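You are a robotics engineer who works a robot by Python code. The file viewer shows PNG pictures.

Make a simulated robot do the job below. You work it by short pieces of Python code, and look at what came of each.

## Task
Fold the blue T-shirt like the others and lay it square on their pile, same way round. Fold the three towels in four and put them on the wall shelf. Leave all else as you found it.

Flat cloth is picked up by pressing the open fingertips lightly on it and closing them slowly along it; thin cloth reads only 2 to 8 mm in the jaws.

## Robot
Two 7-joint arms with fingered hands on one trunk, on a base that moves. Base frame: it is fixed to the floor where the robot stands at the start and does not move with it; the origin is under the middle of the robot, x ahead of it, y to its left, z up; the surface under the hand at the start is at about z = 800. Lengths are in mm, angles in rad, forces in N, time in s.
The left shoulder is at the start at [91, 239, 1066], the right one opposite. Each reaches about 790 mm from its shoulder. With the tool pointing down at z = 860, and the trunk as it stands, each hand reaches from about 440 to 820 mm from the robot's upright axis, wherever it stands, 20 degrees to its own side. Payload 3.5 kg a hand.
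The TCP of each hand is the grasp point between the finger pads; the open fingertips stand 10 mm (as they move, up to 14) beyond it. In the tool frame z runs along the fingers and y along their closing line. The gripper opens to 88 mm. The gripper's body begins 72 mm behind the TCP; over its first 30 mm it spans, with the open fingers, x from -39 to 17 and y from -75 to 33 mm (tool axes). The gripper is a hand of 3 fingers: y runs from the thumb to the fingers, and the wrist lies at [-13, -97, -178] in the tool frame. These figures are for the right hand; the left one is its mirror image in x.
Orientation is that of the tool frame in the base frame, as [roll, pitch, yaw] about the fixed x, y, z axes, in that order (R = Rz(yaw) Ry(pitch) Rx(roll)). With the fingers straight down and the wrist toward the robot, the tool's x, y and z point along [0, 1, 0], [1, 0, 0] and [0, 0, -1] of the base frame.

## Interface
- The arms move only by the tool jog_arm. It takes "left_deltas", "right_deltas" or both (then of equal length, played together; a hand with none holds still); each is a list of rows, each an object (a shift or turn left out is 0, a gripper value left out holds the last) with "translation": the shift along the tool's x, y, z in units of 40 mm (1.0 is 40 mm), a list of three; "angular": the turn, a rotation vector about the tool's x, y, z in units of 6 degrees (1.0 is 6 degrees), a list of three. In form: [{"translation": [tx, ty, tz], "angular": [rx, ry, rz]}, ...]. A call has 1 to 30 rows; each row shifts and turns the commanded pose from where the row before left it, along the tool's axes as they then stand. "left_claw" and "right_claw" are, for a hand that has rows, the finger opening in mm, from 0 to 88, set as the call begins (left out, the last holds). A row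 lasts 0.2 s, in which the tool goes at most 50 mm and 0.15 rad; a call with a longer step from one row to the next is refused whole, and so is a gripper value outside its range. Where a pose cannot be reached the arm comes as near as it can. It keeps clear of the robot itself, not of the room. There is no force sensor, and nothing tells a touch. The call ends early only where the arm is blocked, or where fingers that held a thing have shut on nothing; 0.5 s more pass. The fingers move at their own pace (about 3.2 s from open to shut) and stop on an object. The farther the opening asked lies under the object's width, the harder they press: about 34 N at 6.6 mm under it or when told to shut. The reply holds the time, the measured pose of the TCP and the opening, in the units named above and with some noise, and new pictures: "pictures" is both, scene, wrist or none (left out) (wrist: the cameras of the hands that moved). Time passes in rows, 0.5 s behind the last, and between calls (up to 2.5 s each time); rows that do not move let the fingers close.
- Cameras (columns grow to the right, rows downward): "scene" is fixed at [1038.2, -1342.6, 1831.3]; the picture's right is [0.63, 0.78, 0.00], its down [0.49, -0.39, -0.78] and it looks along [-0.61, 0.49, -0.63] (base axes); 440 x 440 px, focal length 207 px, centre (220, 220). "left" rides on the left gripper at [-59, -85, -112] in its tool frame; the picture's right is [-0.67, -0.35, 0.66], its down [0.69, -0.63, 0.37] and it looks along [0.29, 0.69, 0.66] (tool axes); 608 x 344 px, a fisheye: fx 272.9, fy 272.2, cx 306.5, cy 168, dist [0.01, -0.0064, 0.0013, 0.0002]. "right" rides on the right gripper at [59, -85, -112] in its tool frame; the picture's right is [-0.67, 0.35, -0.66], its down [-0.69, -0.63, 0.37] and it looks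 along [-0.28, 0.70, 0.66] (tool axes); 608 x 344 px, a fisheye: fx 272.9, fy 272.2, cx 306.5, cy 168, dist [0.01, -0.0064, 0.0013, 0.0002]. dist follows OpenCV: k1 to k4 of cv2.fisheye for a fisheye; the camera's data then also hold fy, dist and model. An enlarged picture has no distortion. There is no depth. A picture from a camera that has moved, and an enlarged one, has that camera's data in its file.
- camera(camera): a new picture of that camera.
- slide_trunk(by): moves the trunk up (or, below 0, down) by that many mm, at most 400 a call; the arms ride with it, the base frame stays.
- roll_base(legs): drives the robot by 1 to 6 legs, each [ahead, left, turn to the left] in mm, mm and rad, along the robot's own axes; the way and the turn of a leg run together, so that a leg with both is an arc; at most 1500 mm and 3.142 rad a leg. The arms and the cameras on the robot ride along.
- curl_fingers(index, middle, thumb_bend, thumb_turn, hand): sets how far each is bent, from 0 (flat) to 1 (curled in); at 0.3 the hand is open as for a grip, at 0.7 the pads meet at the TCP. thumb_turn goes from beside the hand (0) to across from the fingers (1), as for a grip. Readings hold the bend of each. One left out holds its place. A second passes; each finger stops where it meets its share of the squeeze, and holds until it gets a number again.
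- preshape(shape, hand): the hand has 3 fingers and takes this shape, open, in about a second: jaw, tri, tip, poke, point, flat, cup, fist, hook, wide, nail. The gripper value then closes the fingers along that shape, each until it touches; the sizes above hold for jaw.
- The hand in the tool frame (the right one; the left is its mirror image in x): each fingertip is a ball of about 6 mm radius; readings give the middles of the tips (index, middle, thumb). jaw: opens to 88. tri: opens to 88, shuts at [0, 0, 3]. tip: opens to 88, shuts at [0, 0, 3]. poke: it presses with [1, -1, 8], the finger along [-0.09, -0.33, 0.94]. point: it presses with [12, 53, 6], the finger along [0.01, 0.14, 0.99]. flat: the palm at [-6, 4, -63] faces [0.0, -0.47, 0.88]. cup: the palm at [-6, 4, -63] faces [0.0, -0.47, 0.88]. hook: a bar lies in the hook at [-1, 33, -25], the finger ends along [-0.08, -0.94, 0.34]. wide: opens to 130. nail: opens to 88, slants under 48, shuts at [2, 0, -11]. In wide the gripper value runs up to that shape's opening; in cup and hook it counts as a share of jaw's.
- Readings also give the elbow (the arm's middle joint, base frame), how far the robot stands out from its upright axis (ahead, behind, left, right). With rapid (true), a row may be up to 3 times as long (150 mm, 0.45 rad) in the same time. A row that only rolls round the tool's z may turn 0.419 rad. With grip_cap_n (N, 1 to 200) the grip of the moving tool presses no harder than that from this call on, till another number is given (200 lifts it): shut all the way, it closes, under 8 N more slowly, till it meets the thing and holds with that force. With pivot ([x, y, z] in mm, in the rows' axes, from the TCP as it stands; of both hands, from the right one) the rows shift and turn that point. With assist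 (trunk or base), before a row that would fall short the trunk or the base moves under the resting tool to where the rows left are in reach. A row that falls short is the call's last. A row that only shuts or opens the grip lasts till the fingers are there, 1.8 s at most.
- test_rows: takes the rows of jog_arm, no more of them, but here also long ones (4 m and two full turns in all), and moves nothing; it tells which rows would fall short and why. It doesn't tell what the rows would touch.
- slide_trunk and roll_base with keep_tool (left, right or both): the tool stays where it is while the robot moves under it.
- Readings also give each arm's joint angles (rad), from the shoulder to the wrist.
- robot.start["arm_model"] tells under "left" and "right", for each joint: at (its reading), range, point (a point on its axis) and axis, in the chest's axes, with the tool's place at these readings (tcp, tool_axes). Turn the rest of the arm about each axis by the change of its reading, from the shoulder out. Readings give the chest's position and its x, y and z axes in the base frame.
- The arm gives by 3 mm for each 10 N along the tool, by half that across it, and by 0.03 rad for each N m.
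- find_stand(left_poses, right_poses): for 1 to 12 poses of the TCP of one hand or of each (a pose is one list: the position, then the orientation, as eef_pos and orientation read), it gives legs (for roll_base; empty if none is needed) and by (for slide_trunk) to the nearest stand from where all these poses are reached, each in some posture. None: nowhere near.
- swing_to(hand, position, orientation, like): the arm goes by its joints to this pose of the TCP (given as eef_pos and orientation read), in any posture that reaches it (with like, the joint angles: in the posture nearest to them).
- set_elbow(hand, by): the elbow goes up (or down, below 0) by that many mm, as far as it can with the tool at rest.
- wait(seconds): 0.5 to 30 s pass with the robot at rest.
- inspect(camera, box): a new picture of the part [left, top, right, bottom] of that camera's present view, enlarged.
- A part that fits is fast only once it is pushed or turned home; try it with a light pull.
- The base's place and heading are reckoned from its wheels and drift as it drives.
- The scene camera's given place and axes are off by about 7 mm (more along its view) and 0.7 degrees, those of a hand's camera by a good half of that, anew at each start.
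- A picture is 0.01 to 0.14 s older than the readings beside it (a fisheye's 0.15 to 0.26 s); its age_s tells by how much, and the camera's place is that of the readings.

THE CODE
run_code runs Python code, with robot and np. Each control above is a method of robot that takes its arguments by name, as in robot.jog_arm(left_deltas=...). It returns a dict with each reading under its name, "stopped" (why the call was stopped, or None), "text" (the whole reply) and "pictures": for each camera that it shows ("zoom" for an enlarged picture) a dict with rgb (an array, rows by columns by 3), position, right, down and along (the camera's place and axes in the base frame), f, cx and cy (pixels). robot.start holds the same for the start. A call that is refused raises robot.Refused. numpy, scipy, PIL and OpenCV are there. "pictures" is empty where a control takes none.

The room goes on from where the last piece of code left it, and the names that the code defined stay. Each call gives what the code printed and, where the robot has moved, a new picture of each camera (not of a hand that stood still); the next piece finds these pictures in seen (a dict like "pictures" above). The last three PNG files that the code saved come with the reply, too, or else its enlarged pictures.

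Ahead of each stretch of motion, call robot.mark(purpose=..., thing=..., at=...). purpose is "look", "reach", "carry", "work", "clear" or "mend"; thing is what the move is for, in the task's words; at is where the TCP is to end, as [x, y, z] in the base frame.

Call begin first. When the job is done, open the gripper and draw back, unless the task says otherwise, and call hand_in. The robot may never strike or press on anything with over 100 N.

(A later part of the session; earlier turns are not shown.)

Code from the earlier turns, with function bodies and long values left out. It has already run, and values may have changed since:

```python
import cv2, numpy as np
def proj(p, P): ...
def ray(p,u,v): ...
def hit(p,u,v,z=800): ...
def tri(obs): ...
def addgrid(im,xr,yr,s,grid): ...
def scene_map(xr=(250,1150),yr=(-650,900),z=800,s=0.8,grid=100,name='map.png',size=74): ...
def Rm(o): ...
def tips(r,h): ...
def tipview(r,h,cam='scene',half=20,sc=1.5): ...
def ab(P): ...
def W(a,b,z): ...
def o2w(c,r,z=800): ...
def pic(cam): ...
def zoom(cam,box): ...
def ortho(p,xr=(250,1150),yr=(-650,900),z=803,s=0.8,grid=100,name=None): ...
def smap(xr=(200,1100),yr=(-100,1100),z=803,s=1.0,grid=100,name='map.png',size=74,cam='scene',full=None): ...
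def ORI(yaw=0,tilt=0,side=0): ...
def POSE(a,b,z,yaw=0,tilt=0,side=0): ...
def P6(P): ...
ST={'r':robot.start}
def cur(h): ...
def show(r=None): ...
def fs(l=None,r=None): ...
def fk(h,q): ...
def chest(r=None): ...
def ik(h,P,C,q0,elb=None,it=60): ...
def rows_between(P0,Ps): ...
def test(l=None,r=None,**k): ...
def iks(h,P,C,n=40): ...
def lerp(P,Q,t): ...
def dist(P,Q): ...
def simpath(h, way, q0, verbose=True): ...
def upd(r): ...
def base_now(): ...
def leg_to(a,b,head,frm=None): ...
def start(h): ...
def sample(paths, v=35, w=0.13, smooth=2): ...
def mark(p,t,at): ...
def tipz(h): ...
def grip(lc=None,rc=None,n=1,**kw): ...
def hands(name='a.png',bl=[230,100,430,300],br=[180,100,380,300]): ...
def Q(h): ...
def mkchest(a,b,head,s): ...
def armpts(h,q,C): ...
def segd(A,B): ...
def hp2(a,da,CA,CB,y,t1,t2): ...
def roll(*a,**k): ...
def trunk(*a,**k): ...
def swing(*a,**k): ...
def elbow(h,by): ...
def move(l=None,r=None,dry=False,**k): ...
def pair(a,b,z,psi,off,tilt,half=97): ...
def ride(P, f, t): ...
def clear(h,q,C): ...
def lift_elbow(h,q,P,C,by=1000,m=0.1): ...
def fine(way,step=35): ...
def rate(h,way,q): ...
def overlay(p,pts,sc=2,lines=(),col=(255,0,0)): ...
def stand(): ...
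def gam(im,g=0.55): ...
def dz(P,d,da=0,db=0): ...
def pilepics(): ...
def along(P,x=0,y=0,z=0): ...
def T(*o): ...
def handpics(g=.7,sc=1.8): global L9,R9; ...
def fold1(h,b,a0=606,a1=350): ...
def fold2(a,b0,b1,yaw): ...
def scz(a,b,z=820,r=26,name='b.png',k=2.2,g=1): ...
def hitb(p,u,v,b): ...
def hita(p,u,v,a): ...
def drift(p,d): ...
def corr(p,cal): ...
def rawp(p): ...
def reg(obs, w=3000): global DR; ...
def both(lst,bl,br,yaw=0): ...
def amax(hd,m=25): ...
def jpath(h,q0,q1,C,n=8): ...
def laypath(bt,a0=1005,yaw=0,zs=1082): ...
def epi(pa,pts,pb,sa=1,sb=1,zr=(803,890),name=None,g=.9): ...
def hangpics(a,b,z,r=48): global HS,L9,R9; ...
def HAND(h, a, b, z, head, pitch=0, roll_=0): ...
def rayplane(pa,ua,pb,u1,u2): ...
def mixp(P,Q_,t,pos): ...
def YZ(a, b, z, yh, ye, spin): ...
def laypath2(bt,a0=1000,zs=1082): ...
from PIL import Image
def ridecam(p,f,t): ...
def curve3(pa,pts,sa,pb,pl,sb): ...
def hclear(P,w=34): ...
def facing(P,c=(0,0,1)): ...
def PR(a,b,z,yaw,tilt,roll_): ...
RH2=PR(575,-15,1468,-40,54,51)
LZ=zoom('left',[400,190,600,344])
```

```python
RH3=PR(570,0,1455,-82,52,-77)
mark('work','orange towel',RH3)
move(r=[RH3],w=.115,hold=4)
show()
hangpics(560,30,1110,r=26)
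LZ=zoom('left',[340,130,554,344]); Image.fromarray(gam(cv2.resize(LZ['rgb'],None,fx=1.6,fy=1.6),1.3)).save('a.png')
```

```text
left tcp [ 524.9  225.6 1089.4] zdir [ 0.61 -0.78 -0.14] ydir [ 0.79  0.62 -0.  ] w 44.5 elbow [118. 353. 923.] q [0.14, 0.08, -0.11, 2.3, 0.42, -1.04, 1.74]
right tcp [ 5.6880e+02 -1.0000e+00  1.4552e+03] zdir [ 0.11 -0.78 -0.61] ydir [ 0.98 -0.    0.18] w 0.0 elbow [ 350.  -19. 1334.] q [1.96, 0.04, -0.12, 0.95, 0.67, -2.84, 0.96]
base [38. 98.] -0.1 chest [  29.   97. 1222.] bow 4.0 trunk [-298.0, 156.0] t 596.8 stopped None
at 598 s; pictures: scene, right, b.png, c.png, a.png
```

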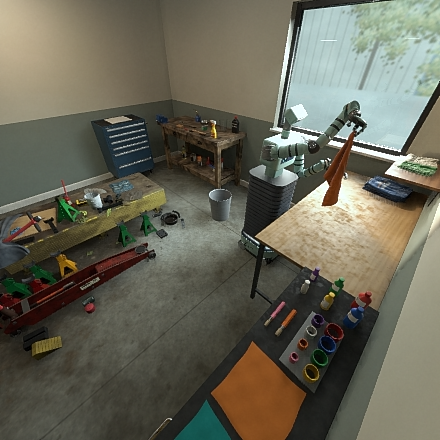

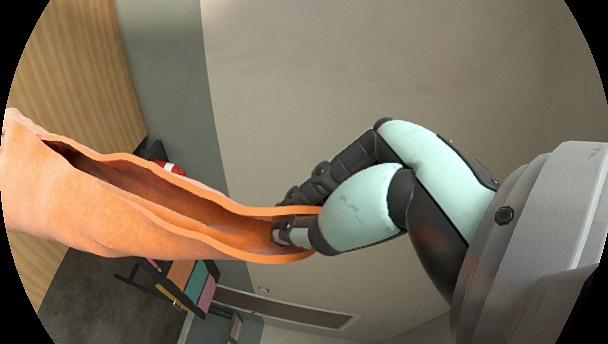

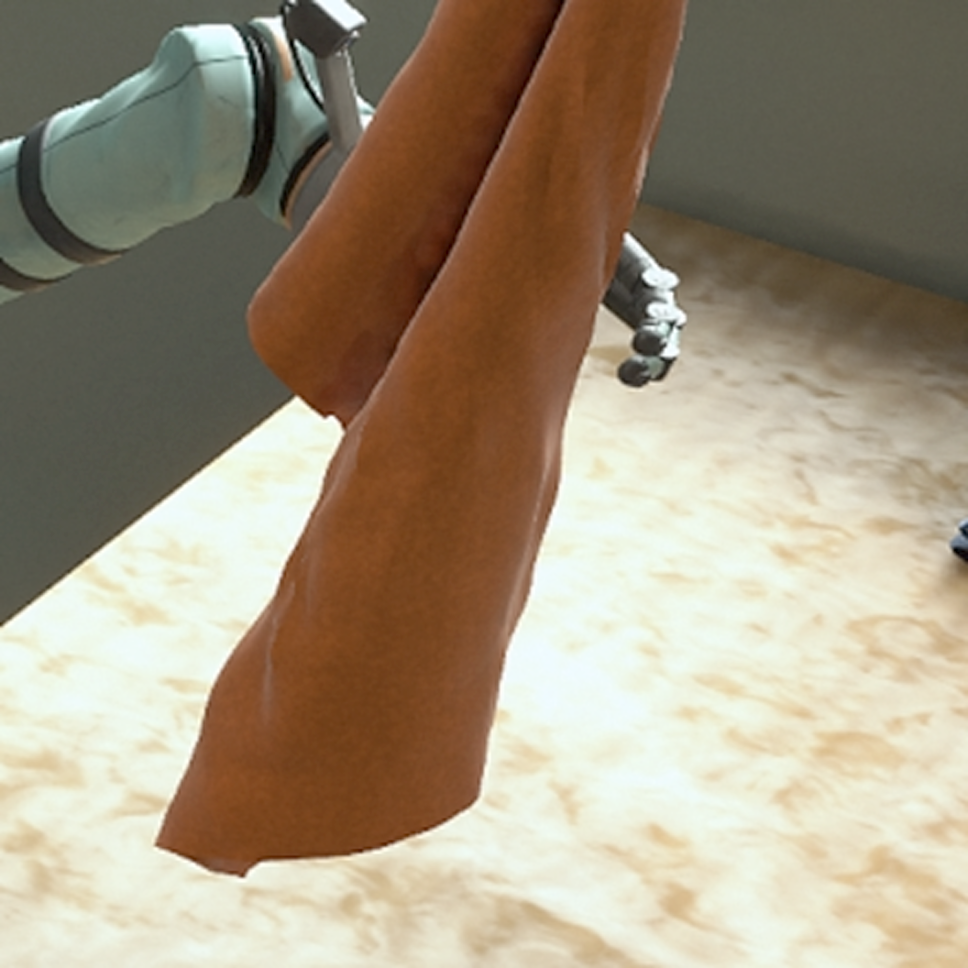

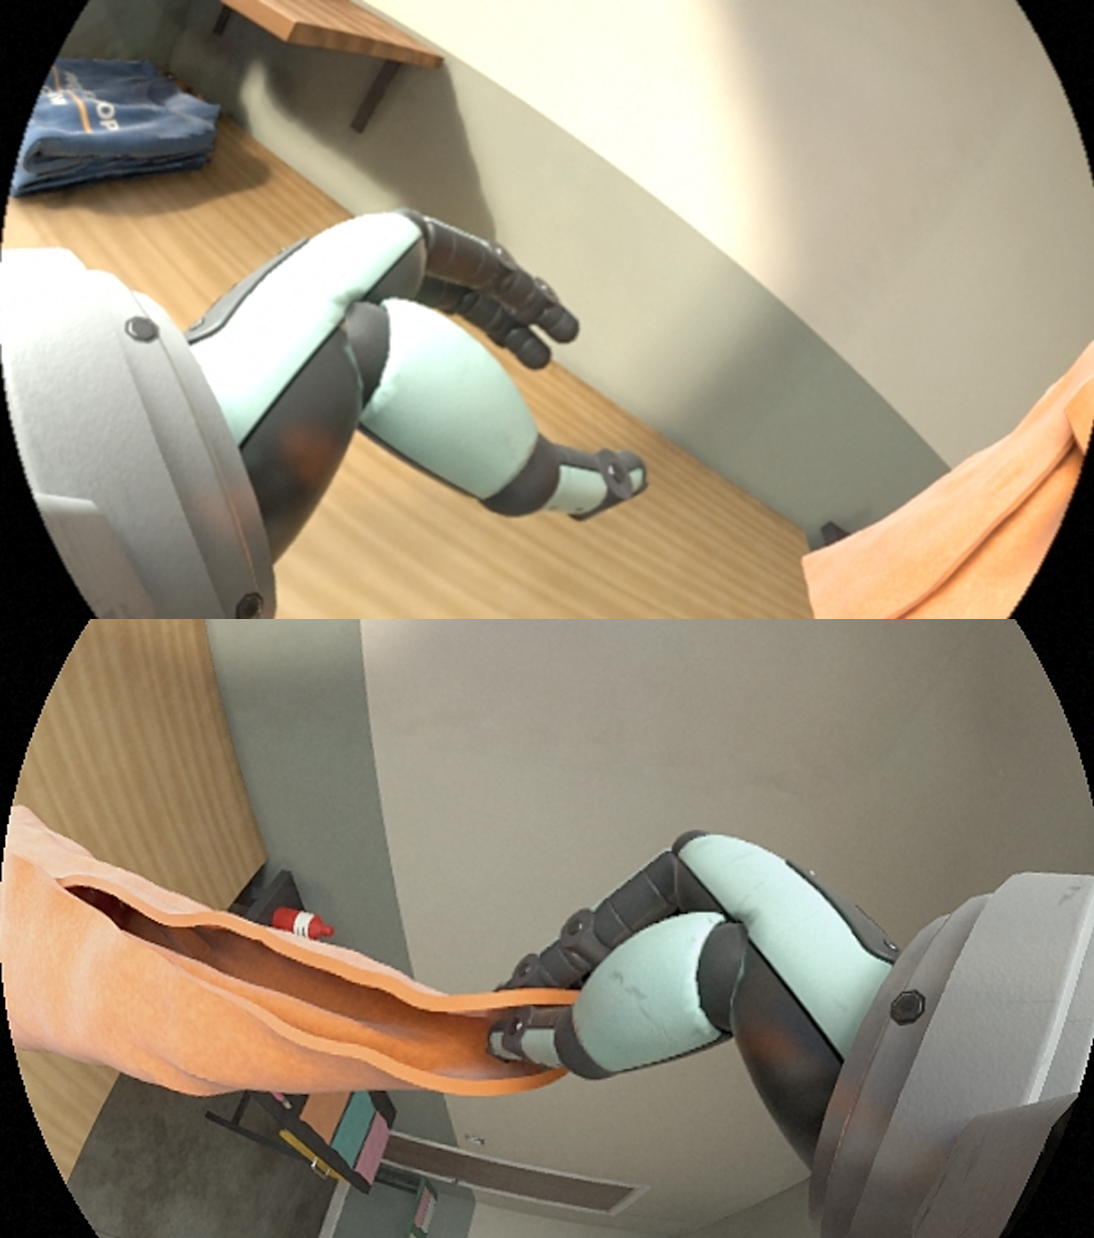

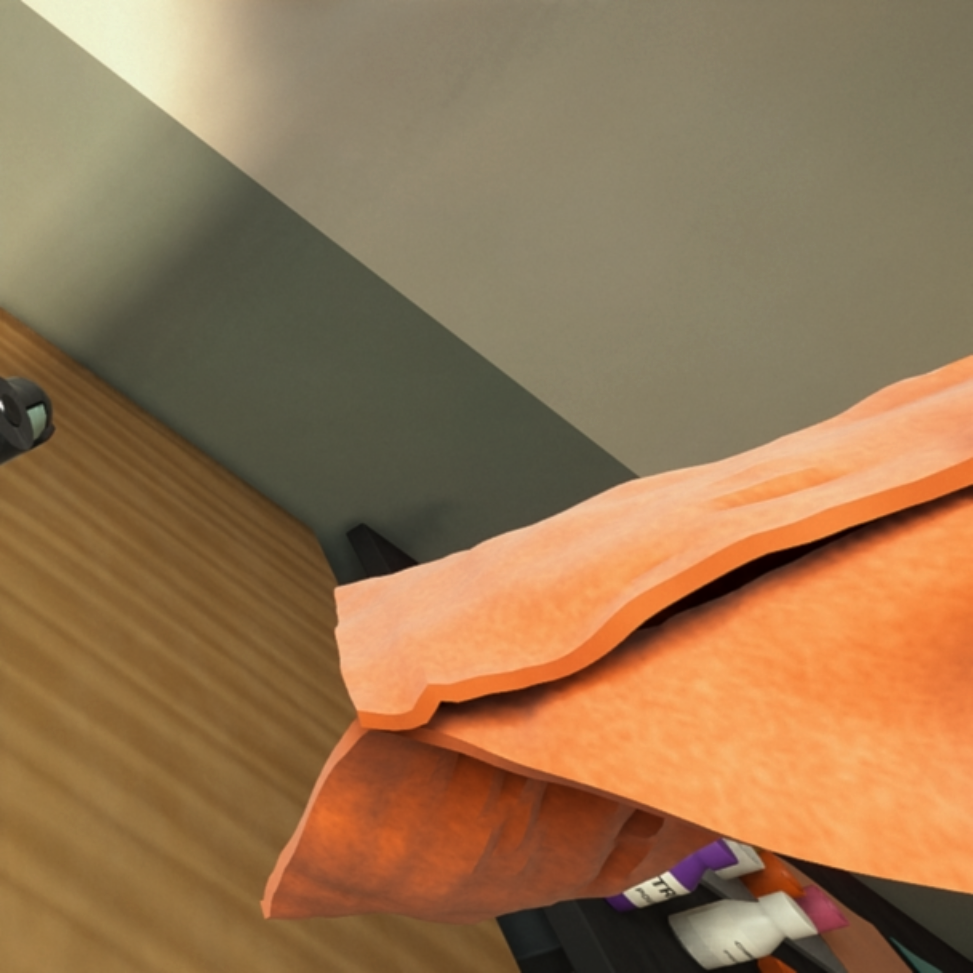

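```python
LZ=zoom('left',[400,230,540,344]); Image.fromarray(gam(cv2.resize(LZ['rgb'],None,fx=1.6,fy=1.6),1.4)).save('a.png')
RZ=zoom('right',[0,60,130,240]); Image.fromarray(gam(cv2.resize(RZ['rgb'],None,fx=1.6,fy=1.6),1.4)).save('b.png')
print(ab(RZ['position']))
```

```text
[ 480.58633381  122.85250385 1465.04564534]
at 600 s; pictures: a.png, b.png
```

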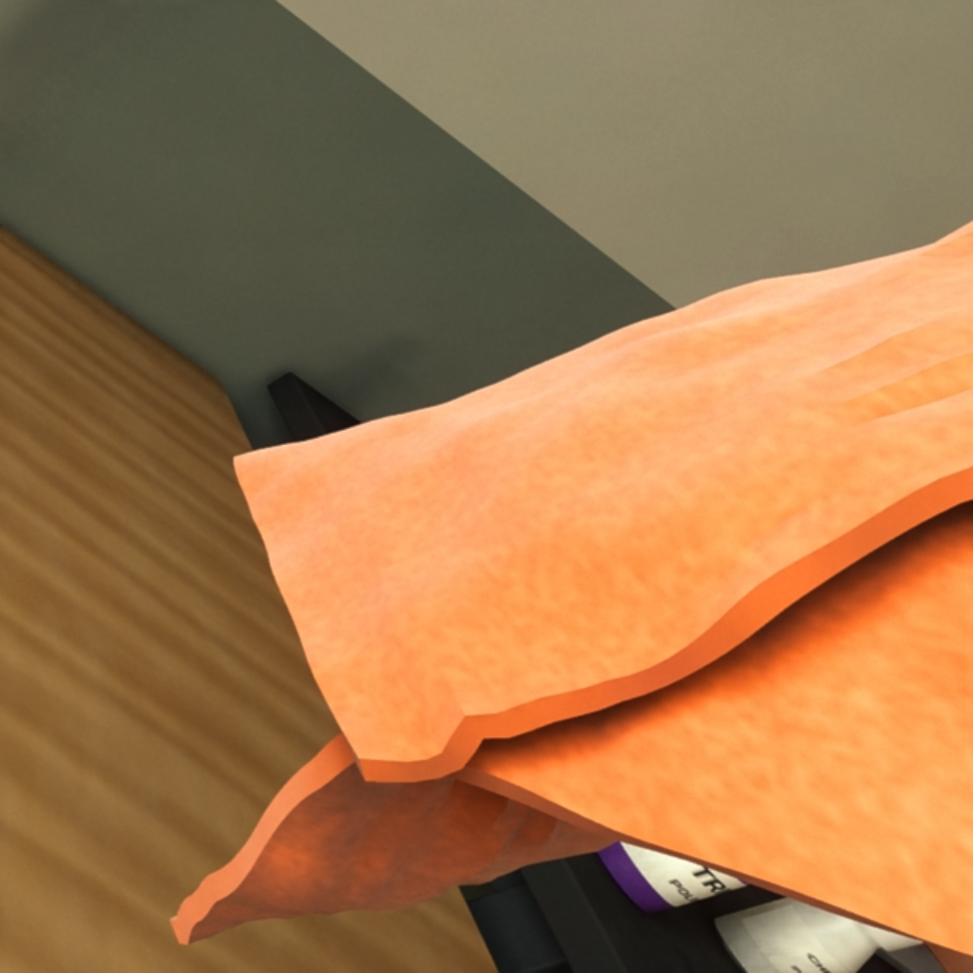

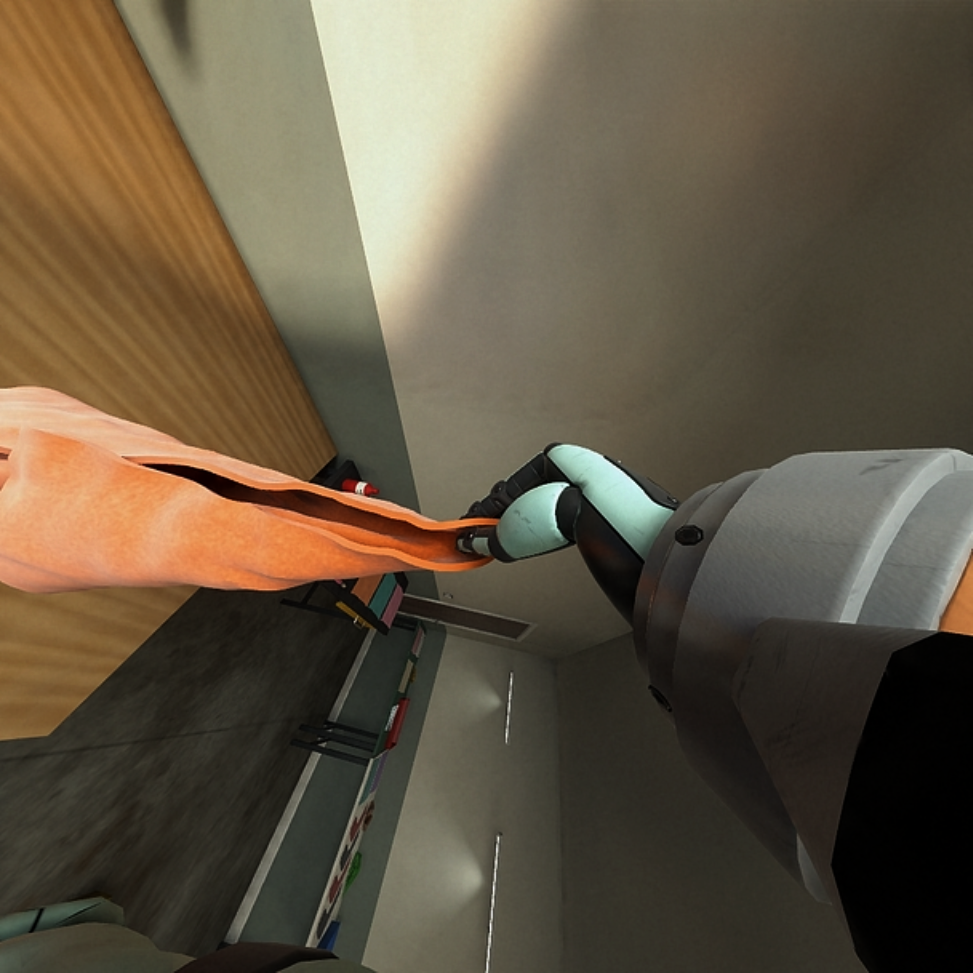

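```python
upd(robot.wait(seconds=1.5))
LZ=zoom('left',[400,230,540,344]); Image.fromarray(gam(cv2.resize(LZ['rgb'],None,fx=1.6,fy=1.6),1.4)).save('a.png')
RZ=zoom('right',[0,70,16,190]); Image.fromarray(gam(cv2.resize(RZ['rgb'],None,fx=1.6,fy=1.6),1.4)).save('b.png')
print(proj(RZ,W(520,50,1060))*1.6)
```

```text
[-729.35797381  696.29866325]
at 602 s; pictures: scene, a.png, b.png
```

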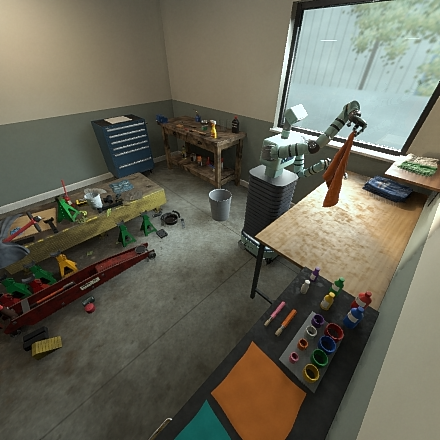

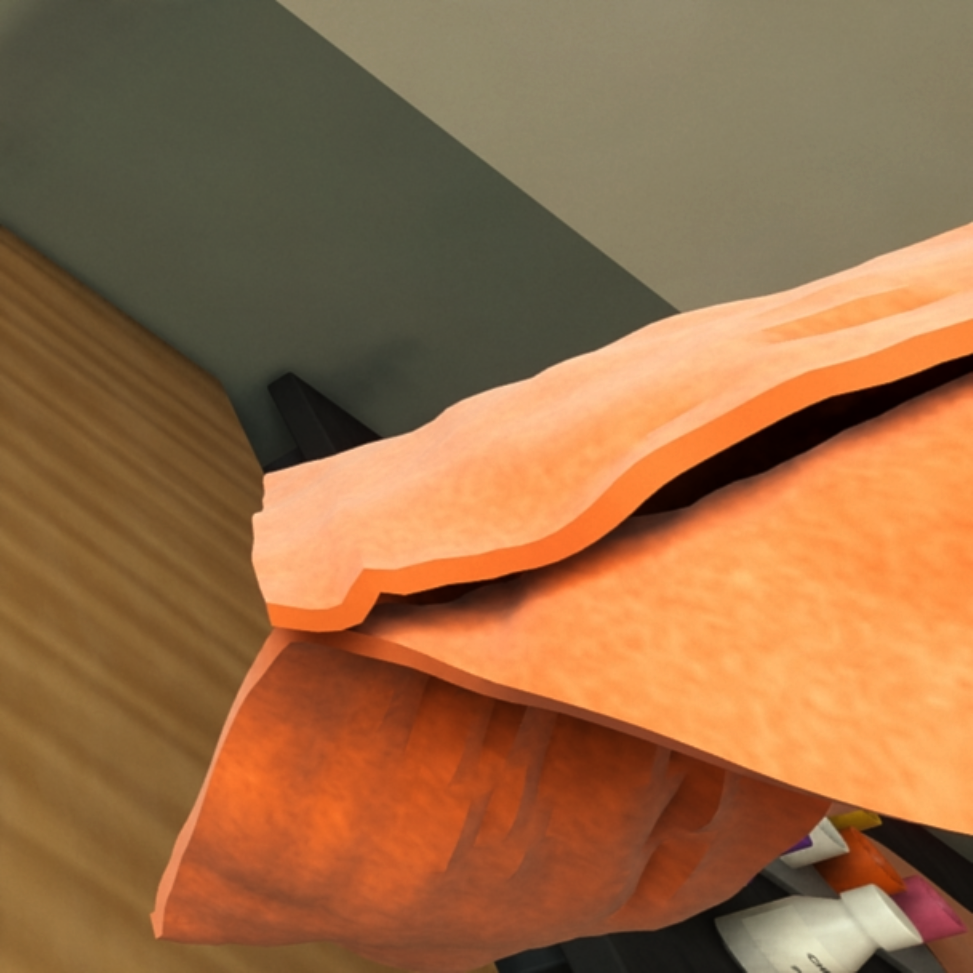

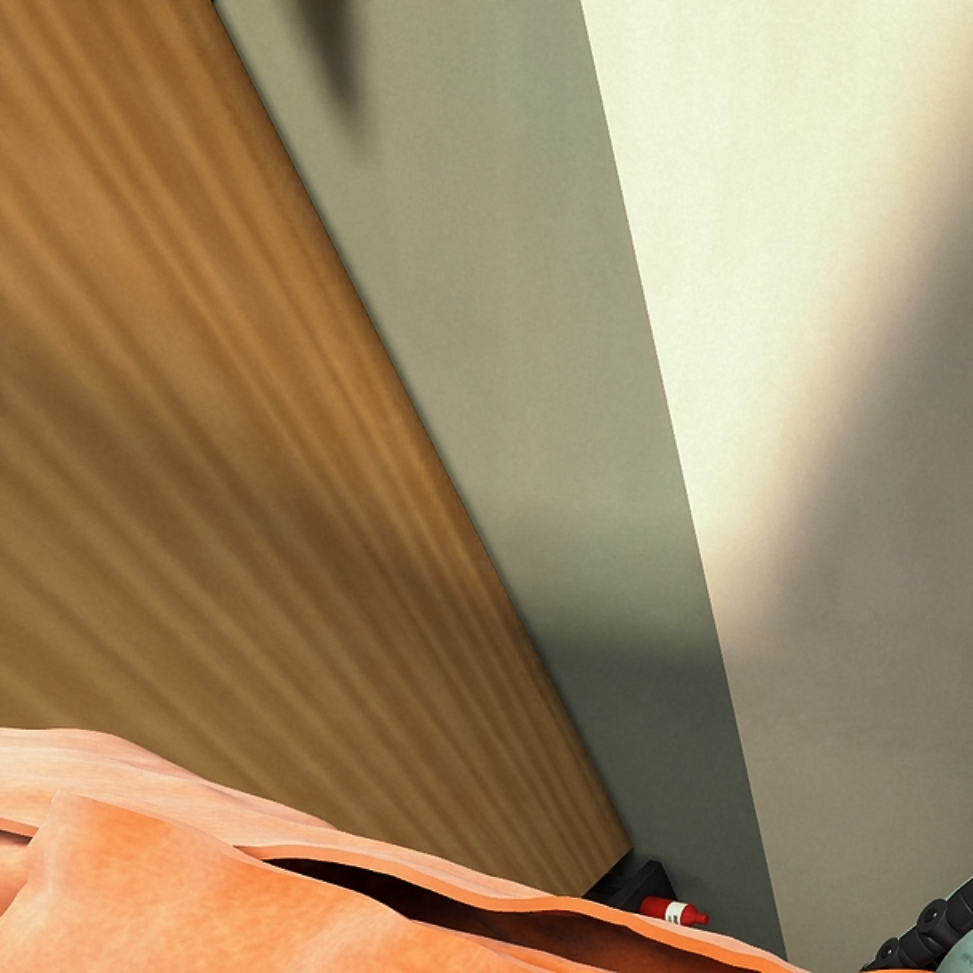

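```python
for z_ in (1050,1057,1064,1071):
    X=hit(LZ,315/1.6,690/1.6,z_); print(ab(X).round(),round(np.linalg.norm(X-cur('right')[0])), ab(hit(LZ,250/1.6,465/1.6,z_-15)).round())
for hd,pt in ((-40,0),(-40,-15),(-48,-10)):
    P=HAND('left',545,20,1078,hd,pt)
    r_=rate('left',[(start('left'),chest()),(along(P,z=-80),chest()),(P,chest())],Q('left'))
    print(hd,pt,r_[:3],r_[3].round(2))
    move([along(P,z=-80),P],dry=True)
LZ=zoom('left',[400,230,540,344]); Image.fromarray(gam(cv2.resize(LZ['rgb'],None,fx=1.6,fy=1.6),1.4)).save('a.png')
```

```text
[ 535.   44. 1050.] 409 [ 619.    0. 1035.]
[ 526.   57. 1057.] 405 [ 607.   14. 1042.]
[ 518.   70. 1064.] 401 [ 595.   28. 1049.]
[ 509.   83. 1071.] 398 [ 582.   42. 1056.]
-40 0 (np.float64(0.5), 0.03, (159, 'table')) [ 0.23 -0.37 -0.56  1.75 -0.91 -0.82  2.52]
7 rows: every row is in reach
-40 -15 (np.float64(9.9), 0.03, (133, 'table')) [ 0.19 -0.37 -0.53  1.67 -1.37 -0.59  2.97]
7 rows: left hand would fall short: row 5, 6, 7 (row 5: the arm would meet the robot's body; short by 15.0 mm and 0.035 rad; another posture of the arm reaches the last pose; with assist the robot looks for a place from which the rows are in reach)
-48 -10 (np.float64(0.2), 0.03, (148, 'table')) [ 0.17 -0.37 -0.47  1.73 -1.03 -0.43  2.54]
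7 rows: every row is in reach
at 602 s; pictures: scene, a.png
```

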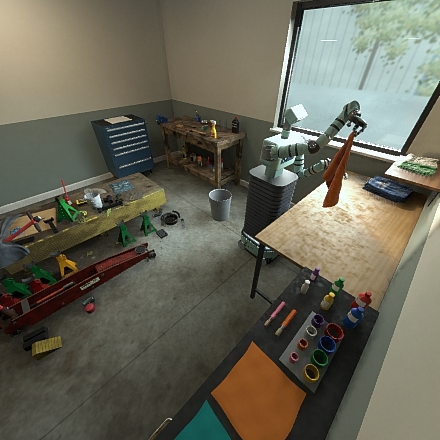

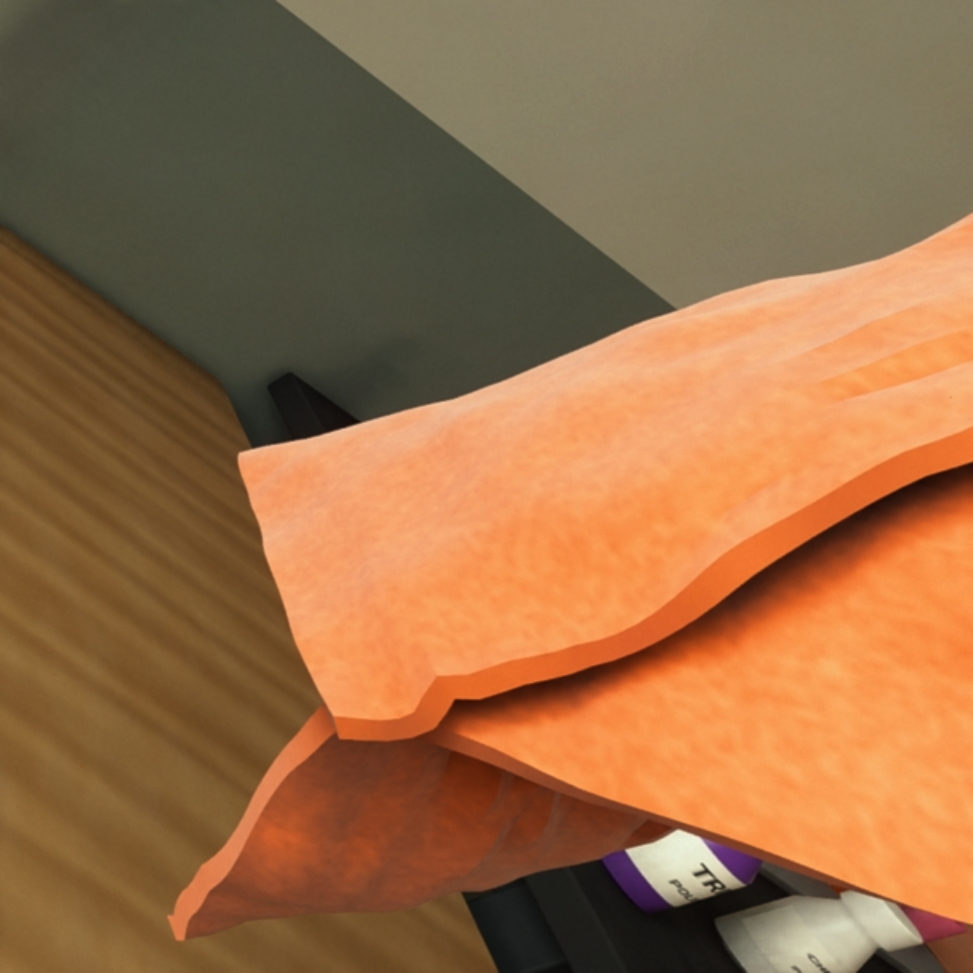

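```python
upd(robot.wait(seconds=4))
LZa=zoom('left',[400,230,540,344]); Image.fromarray(gam(cv2.resize(LZa['rgb'],None,fx=1.6,fy=1.6),1.4)).save('a.png')
G=HAND('left',538,48,1080,-42,-3)
mark('reach','orange towel',G)
move([along(G,z=-75)],v=20,lc=36)
show()
LZb=zoom('left',[290,150,484,344]); Image.fromarray(gam(cv2.resize(LZb['rgb'],None,fx=1.6,fy=1.6),1.4)).save('b.png')
```

```text
left tcp [ 482.9   97.3 1075.9] zdir [ 0.74 -0.67  0.06] ydir [0.67 0.75 0.  ] w 35.9 elbow [ 92. 310. 920.] q [0.08, -0.02, -0.7, 2.14, -0.73, -0.93, 2.6]
right tcp [ 568.6   -2.3 1455.2] zdir [ 0.11 -0.78 -0.61] ydir [ 0.98 -0.    0.18] w 0.0 elbow [ 350.  -20. 1334.] q [1.96, 0.04, -0.12, 0.95, 0.67, -2.84, 0.96]
base [38. 98.] -0.1 chest [  29.   96. 1222.] bow 3.9 trunk [-298.0, 156.0] t 609.0 stopped None
at 609 s; pictures: scene, left, a.png, b.png
```

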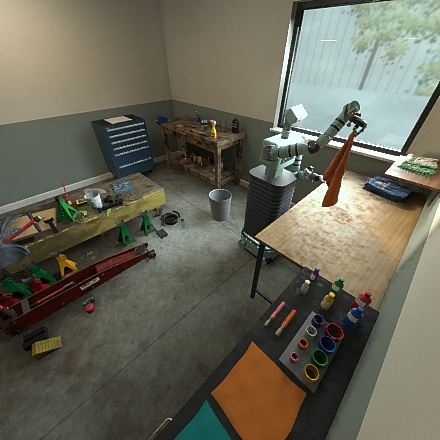

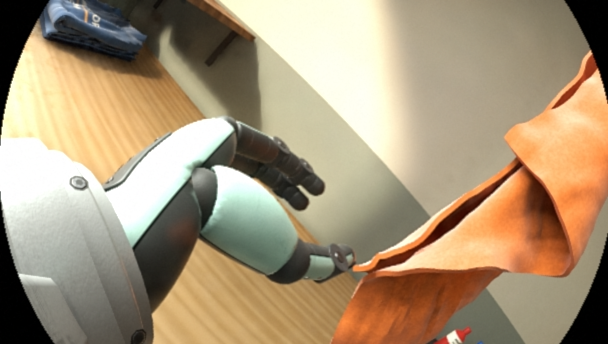

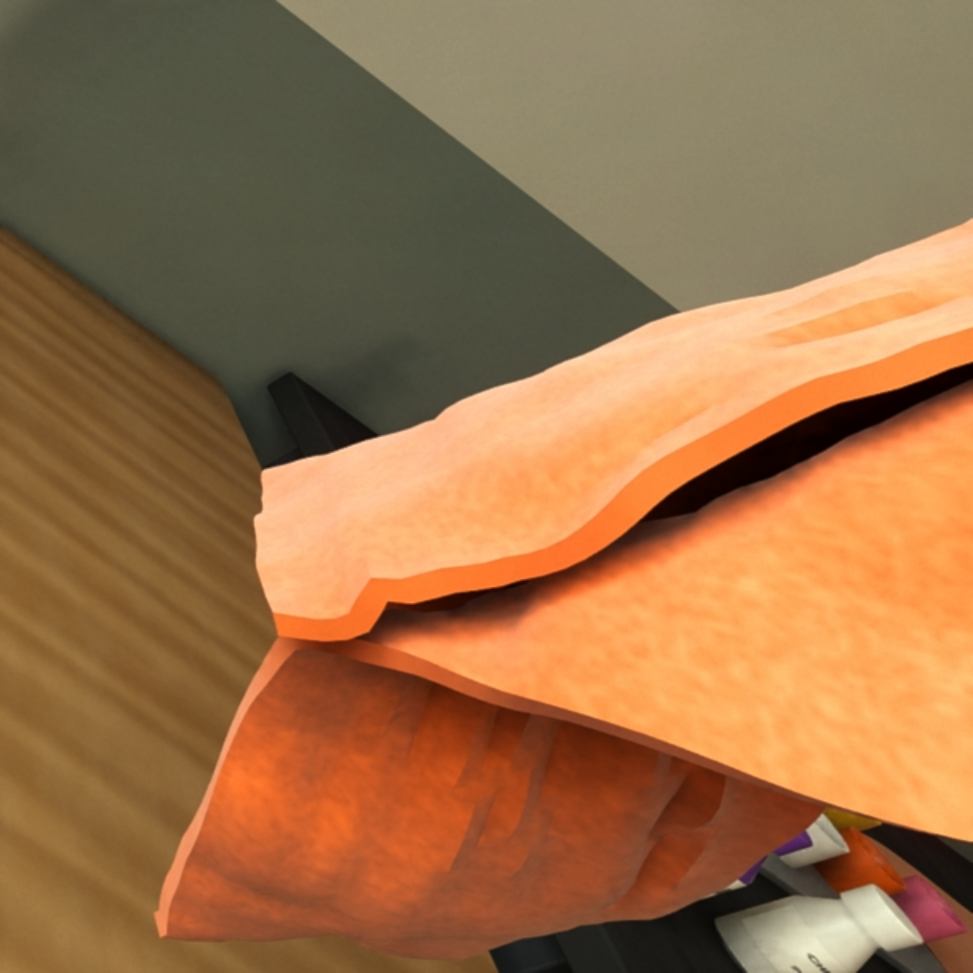

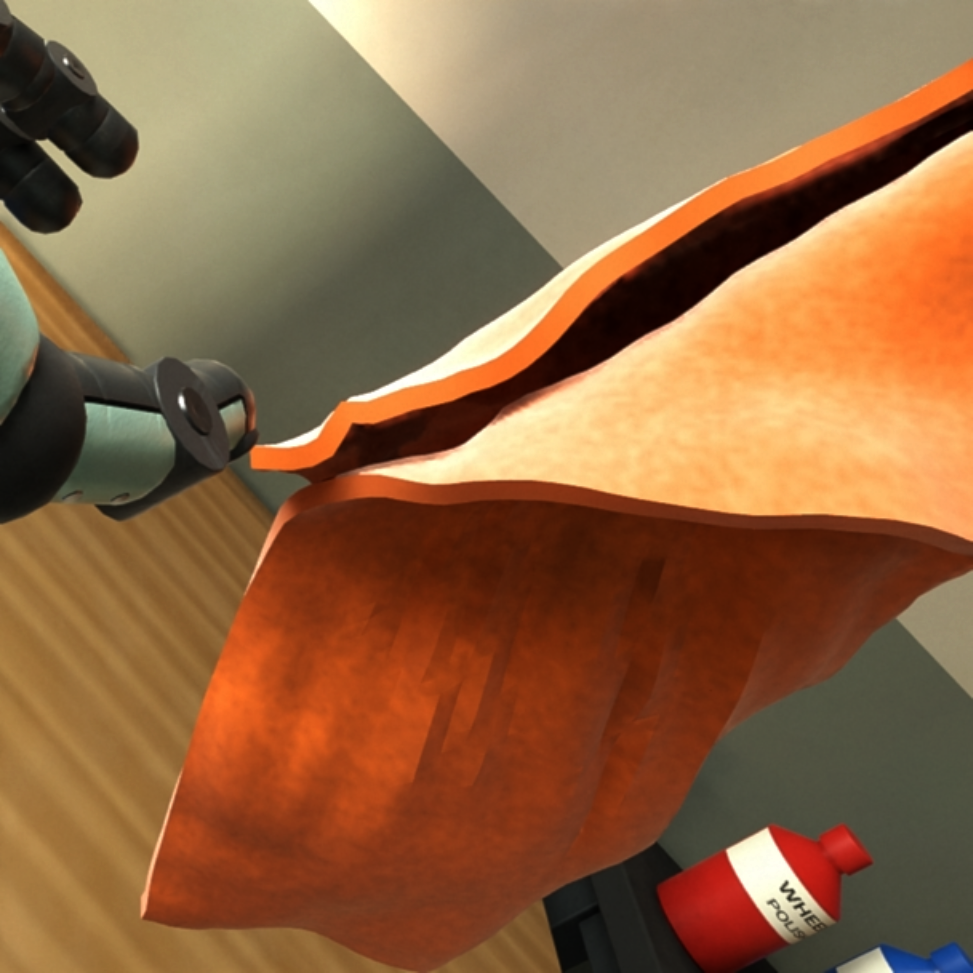

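```python
print('corner',T((LZa,277/1.6,625/1.6),(LZb,252/1.6,458/1.6)))
print('kink',T((LZa,378/1.6,590/1.6),(LZb,347/1.6,413/1.6)))
print('S',T((LZa,162/1.6,935/1.6),(LZb,143/1.6,915/1.6)))
print('hem'); hem3=curve3(LZa,[(270,662),(295,645),(380,655),(480,692),(620,735),(780,790),(960,835)],1.6,LZb,[(200,720),(250,590),(285,515),(320,495),(370,485),(445,493),(540,490),(740,520),(880,525),(970,548)],1.6)
ims=[]
for i in range(6):
    p=zoom('left',[330,220,430,320]); ims.append(gam(cv2.resize(p['rgb'],(400,400)),1.3))
Image.fromarray(np.vstack([np.hstack(ims[:3]),np.hstack(ims[3:])])).save('a.png')
print(ab(LZb['position']))
```

```text
corner ([553.0, 37.0, 1044.0], 0.4)
kink ([554.0, 32.0, 1067.0], 0.8)
S ([554.0, -35.0, 942.0], 2.1)
hem
(270, 662) [ 565.   11. 1024.] 0.1 [263. 562.]
(295, 645) [ 562.   17. 1036.] 0.1 [281. 524.]
(380, 655) [ 551.   21. 1055.] 0.1 [337. 492.]
(480, 692) [ 540.   18. 1069.] 0.1 [401. 488.]
(620, 735) [ 531.   12. 1086.] 0.1 [500. 491.]
(780, 790) [ 521.    5. 1101.] 0.1 [607. 500.]
(960, 835) [ 516.   -6. 1116.] 0.0 [740. 520.]
[ 341.28635833  111.73085791 1126.95827401]
at 611 s; pictures: a.png
```

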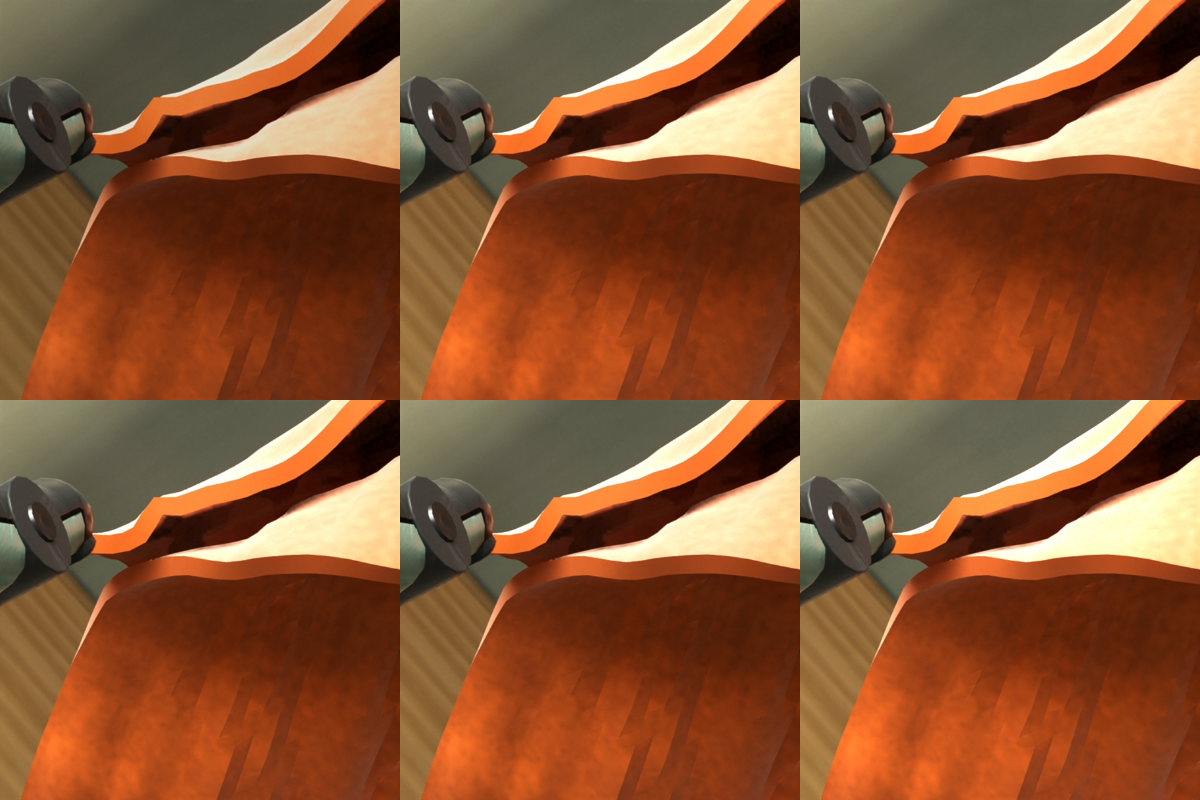

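```python
LZb=zoom('left',[290,150,484,344]); Image.fromarray(gam(cv2.resize(LZb['rgb'],None,fx=1.6,fy=1.6),1.0)).save('b.png')
for uv in ((277,625),(315,690)):
    print(uv,T((LZa,uv[0]/1.6,uv[1]/1.6),(LZb,245/1.6,455/1.6)))
cam=np.asarray(LZb['position'])
def az(p,u,v): d=ab(ray(p,u/1.6,v/1.6)); return round(np.degrees(np.arctan2(d[1],d[0])),1), round(np.degrees(np.arcsin(d[2]/np.linalg.norm(d))),1)
for n,uv in dict(corner=(252,458),kink_in=(352,425),pleat1=(372,472),e2=(500,383),p2=(520,402),e3=(600,292),p3=(640,342),e4=(730,207),p4=(765,258)).items(): print(n,az(LZb,*uv))
print(tipz('left'))
```

```text
(277, 625) ([552.0, 39.0, 1045.0], 0.2)
(315, 690) ([534.0, 45.0, 1051.0], 0.3)
corner (np.float64(-19.6), np.float64(-20.2))
kink_in (np.float64(-21.3), np.float64(-14.8))
pleat1 (np.float64(-23.7), np.float64(-15.4))
e2 (np.float64(-23.8), np.float64(-7.4))
p2 (np.float64(-25.1), np.float64(-7.2))
e3 (np.float64(-23.1), np.float64(-0.7))
p3 (np.float64(-26.0), np.float64(-0.9))
e4 (np.float64(-23.5), np.float64(6.5))
p4 (np.float64(-26.1), np.float64(5.9))
[[501.3, 112.8, 1081.2], [502.0, 113.6, 1066.7], [467.7, 76.7, 1076.2]]
at 611 s; pictures: b.png
```

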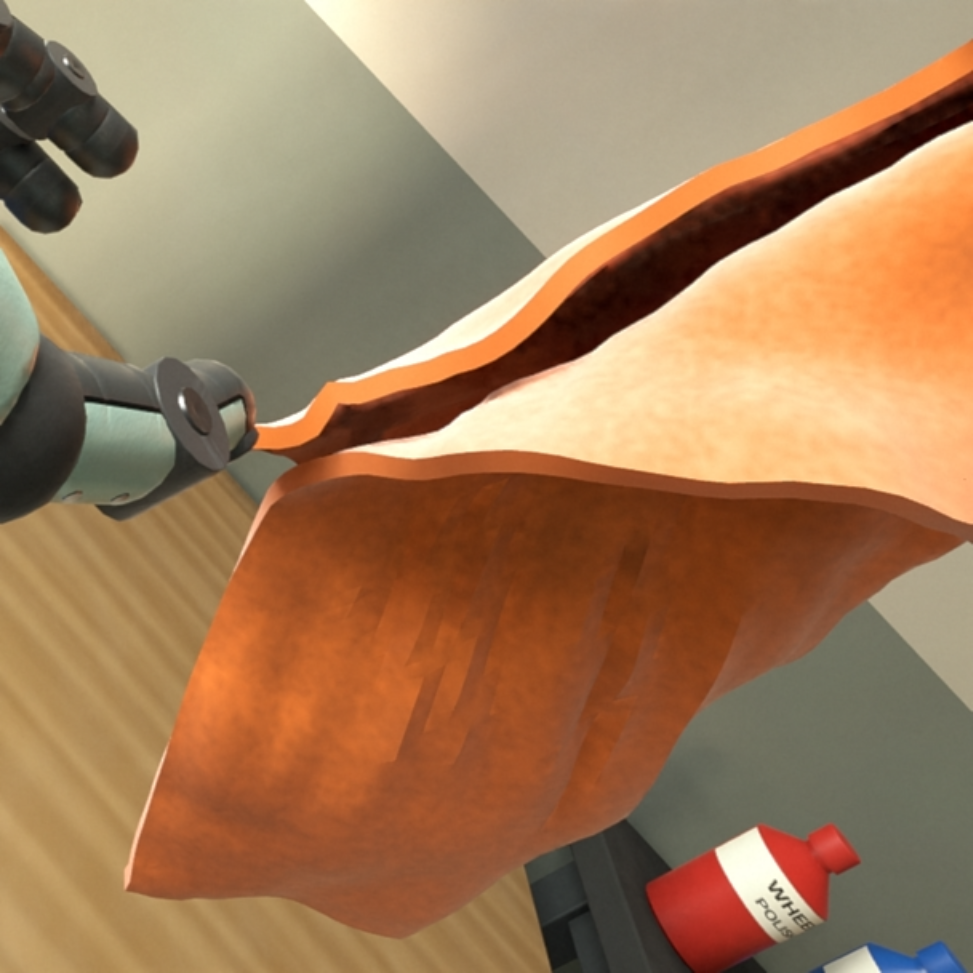

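```python
LZb=zoom('left',[290,150,484,344]); Image.fromarray(gam(cv2.resize(LZb['rgb'],None,fx=1.6,fy=1.6),1.0)).save('a.png')
toff=np.array(ST['r']['left_fingertips'])[2]; print(toff)
def TH(a,b,z,hd=-38,pt=0):
    P=HAND('left',a,b,z,hd,pt); return (P[0]-P[1]@toff,P[1])
P1=TH(503,39,1120)
move([P1],v=13)
show(); print(tipz('left'))
LZc=zoom('left',[250,150,444,344]); Image.fromarray(gam(cv2.resize(LZc['rgb'],None,fx=1.6,fy=1.6),1.0)).save('b.png')
```

```text
[ -0.2 -25.5   2.5]
left tcp [ 517.4   59.8 1119.5] zdir [ 0.79 -0.62  0.01] ydir [ 0.62  0.79 -0.01] w 35.9 elbow [170. 276. 941.] q [0.36, -0.11, -0.72, 2.02, -0.59, -1.27, 2.66]
right tcp [ 569.1   -2.3 1455.3] zdir [ 0.11 -0.78 -0.61] ydir [ 0.98 -0.    0.18] w 0.0 elbow [ 350.  -19. 1334.] q [1.96, 0.04, -0.12, 0.95, 0.67, -2.84, 0.96]
base [38. 98.] -0.1 chest [  29.   96. 1223.] bow 4.0 trunk [-298.0, 156.0] t 612.7 stopped None
[[535.0, 76.2, 1124.5], [535.0, 77.5, 1110.0], [503.6, 38.2, 1119.9]]
at 613 s; pictures: scene, left, a.png, b.png
```

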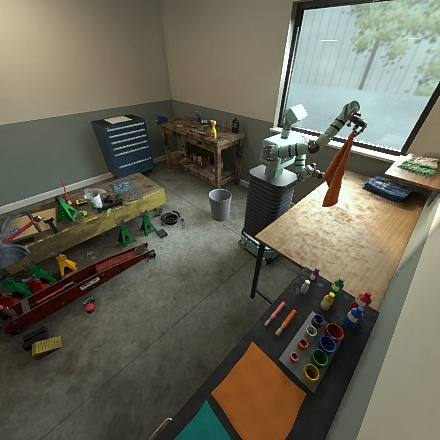

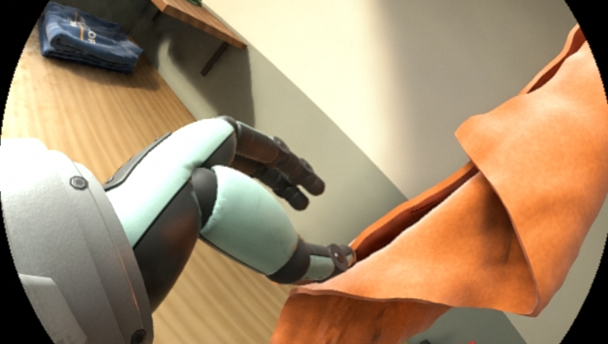

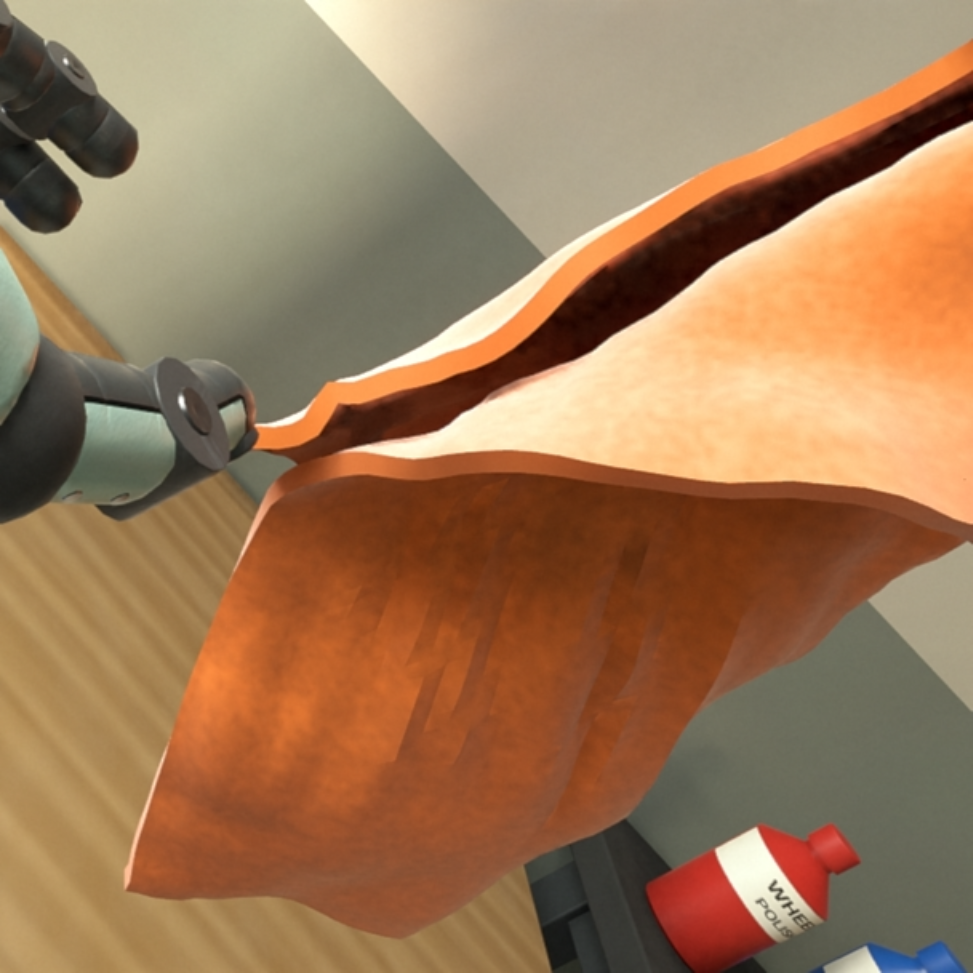

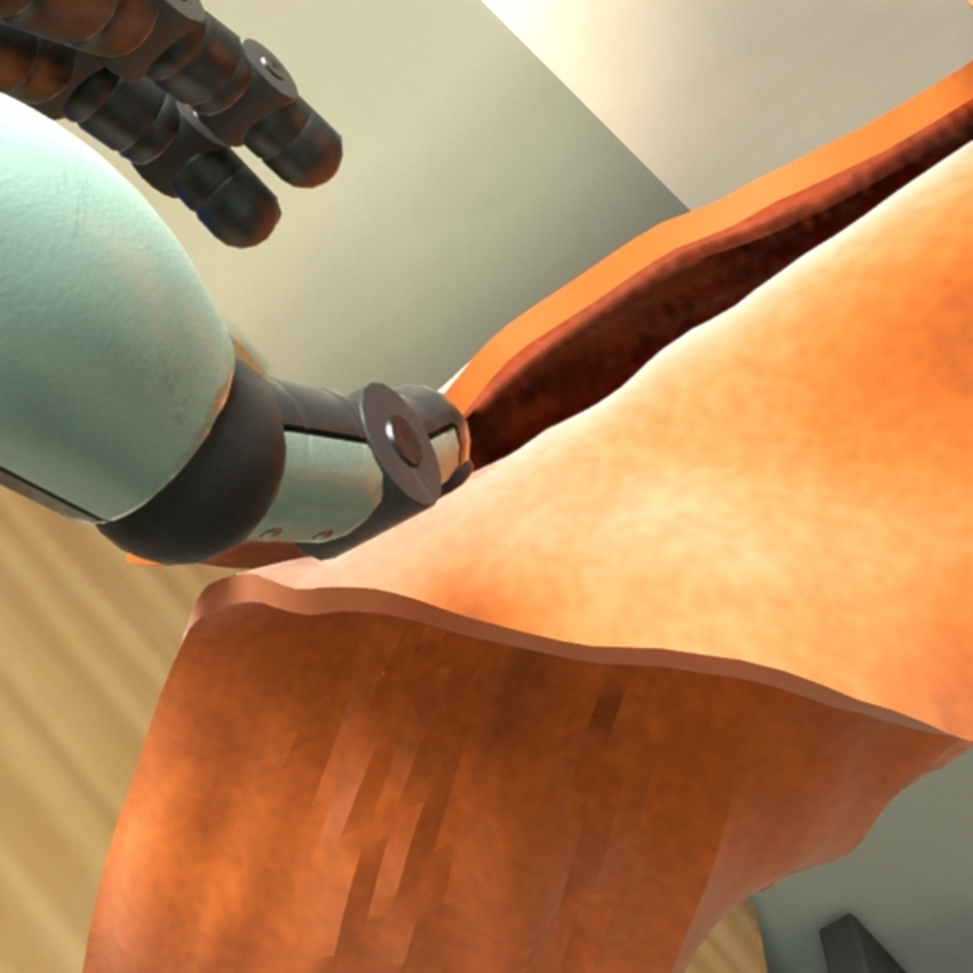

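```python
print('corner',T((LZb,252/1.6,447/1.6),(LZc,128/1.6,560/1.6)))
print('v1',T((LZb,585/1.6,262/1.6),(LZc,515/1.6,340/1.6)),'v2',T((LZb,705/1.6,185/1.6),(LZc,665/1.6,243/1.6)))
print('pleat hem',T((LZb,345/1.6,462/1.6),(LZc,250/1.6,588/1.6)),T((LZb,275/1.6,490/1.6),(LZc,200/1.6,605/1.6)))
print('edge'); e_=curve3(LZb,[(530,320),(585,262),(650,222),(705,185),(790,150),(880,105)],1.6,LZc,[(455,400),(515,340),(665,243),(800,183),(970,82)],1.6)
print('pleat'); p_=curve3(LZb,[(540,378),(598,350),(660,312),(715,265),(790,225),(880,175)],1.6,LZc,[(420,510),(475,470),(550,428),(617,390),(660,352),(740,303),(860,218),(970,145)],1.6)
print(ab(LZc['position']))
for n,uv in dict(e3=(525,352),p3=(565,418),e4=(670,258),p4=(705,322),th=(430,440)).items(): print(n,az(LZc,*uv))
```

```text
corner ([534.0, 45.0, 1053.0], 0.4)
v1 ([548.0, 30.0, 1126.0], 0.5) v2 ([557.0, 25.0, 1153.0], 0.4)
pleat hem ([543.0, 28.0, 1063.0], 1.1) ([555.0, 28.0, 1043.0], 0.2)
edge
(530, 320) [ 548.   28. 1111.] 0.3 [455. 400.]
(585, 262) [ 555.   28. 1126.] 0.1 [528. 332.]
(650, 222) [ 556.   26. 1141.] 0.0 [602. 283.]
(705, 185) [ 562.   23. 1154.] 0.0 [676. 238.]
(790, 150) [ 564.   18. 1171.] 0.1 [778. 193.]
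(880, 105) [ 562.   16. 1187.] 0.0 [878. 137.]
pleat
(540, 378) [ 546.   18. 1105.] 0.0 [466. 477.]
(598, 350) [ 542.   18. 1117.] 0.0 [522. 444.]
(660, 312) [ 549.   14. 1130.] 0.0 [606. 396.]
(715, 265) [ 557.   11. 1144.] 0.0 [683. 338.]
(790, 225) [ 553.   11. 1159.] 0.0 [760. 289.]
(880, 175) [ 547.   12. 1175.] 0.1 [850. 225.]
[ 377.16381752   63.00628358 1176.8738662 ]
e3 (np.float64(-11.9), np.float64(-16.3))
p3 (np.float64(-15.6), np.float64(-16.8))
e4 (np.float64(-12.8), np.float64(-7.7))
p4 (np.float64(-16.1), np.float64(-8.6))
th (np.float64(-12.3), np.float64(-22.8))
at 613 s; pictures: none, as the robot has not moved
```

```python
pth=[TH(536,25.5,1128),TH(556,19,1122),TH(563,20,1100),TH(558,27,1073)]
mark('reach','orange towel',pth[-1])
move(pth,v=[11,7,8,9])
show(); print(tipz('left'))
LZd=zoom('left',[230,130,444,344]); Image.fromarray(gam(cv2.resize(LZd['rgb'],None,fx=1.6,fy=1.6),1.0)).save('a.png')
HS=scz(550,20,1090,r=22,name='b.png',g=.7)
```

```text
left tcp [ 571.6   48.  1072.4] zdir [ 0.79 -0.62  0.  ] ydir [ 0.62  0.79 -0.  ] w 35.9 elbow [218. 303. 957.] q [0.52, 0.0, -0.74, 1.75, -0.6, -1.24, 2.95]
right tcp [ 5.6940e+02 -1.4000e+00  1.4555e+03] zdir [ 0.11 -0.78 -0.61] ydir [ 0.98 -0.    0.18] w 0.0 elbow [ 350.  -19. 1335.] q [1.96, 0.04, -0.12, 0.95, 0.67, -2.84, 0.96]
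base [38. 98.] -0.1 chest [  29.   97. 1222.] bow 4.0 trunk [-298.0, 156.0] t 615.7 stopped None
[[589.3, 64.5, 1077.4], [589.3, 65.8, 1062.9], [557.8, 26.4, 1072.7]]
at 616 s; pictures: scene, left, a.png, b.png
```

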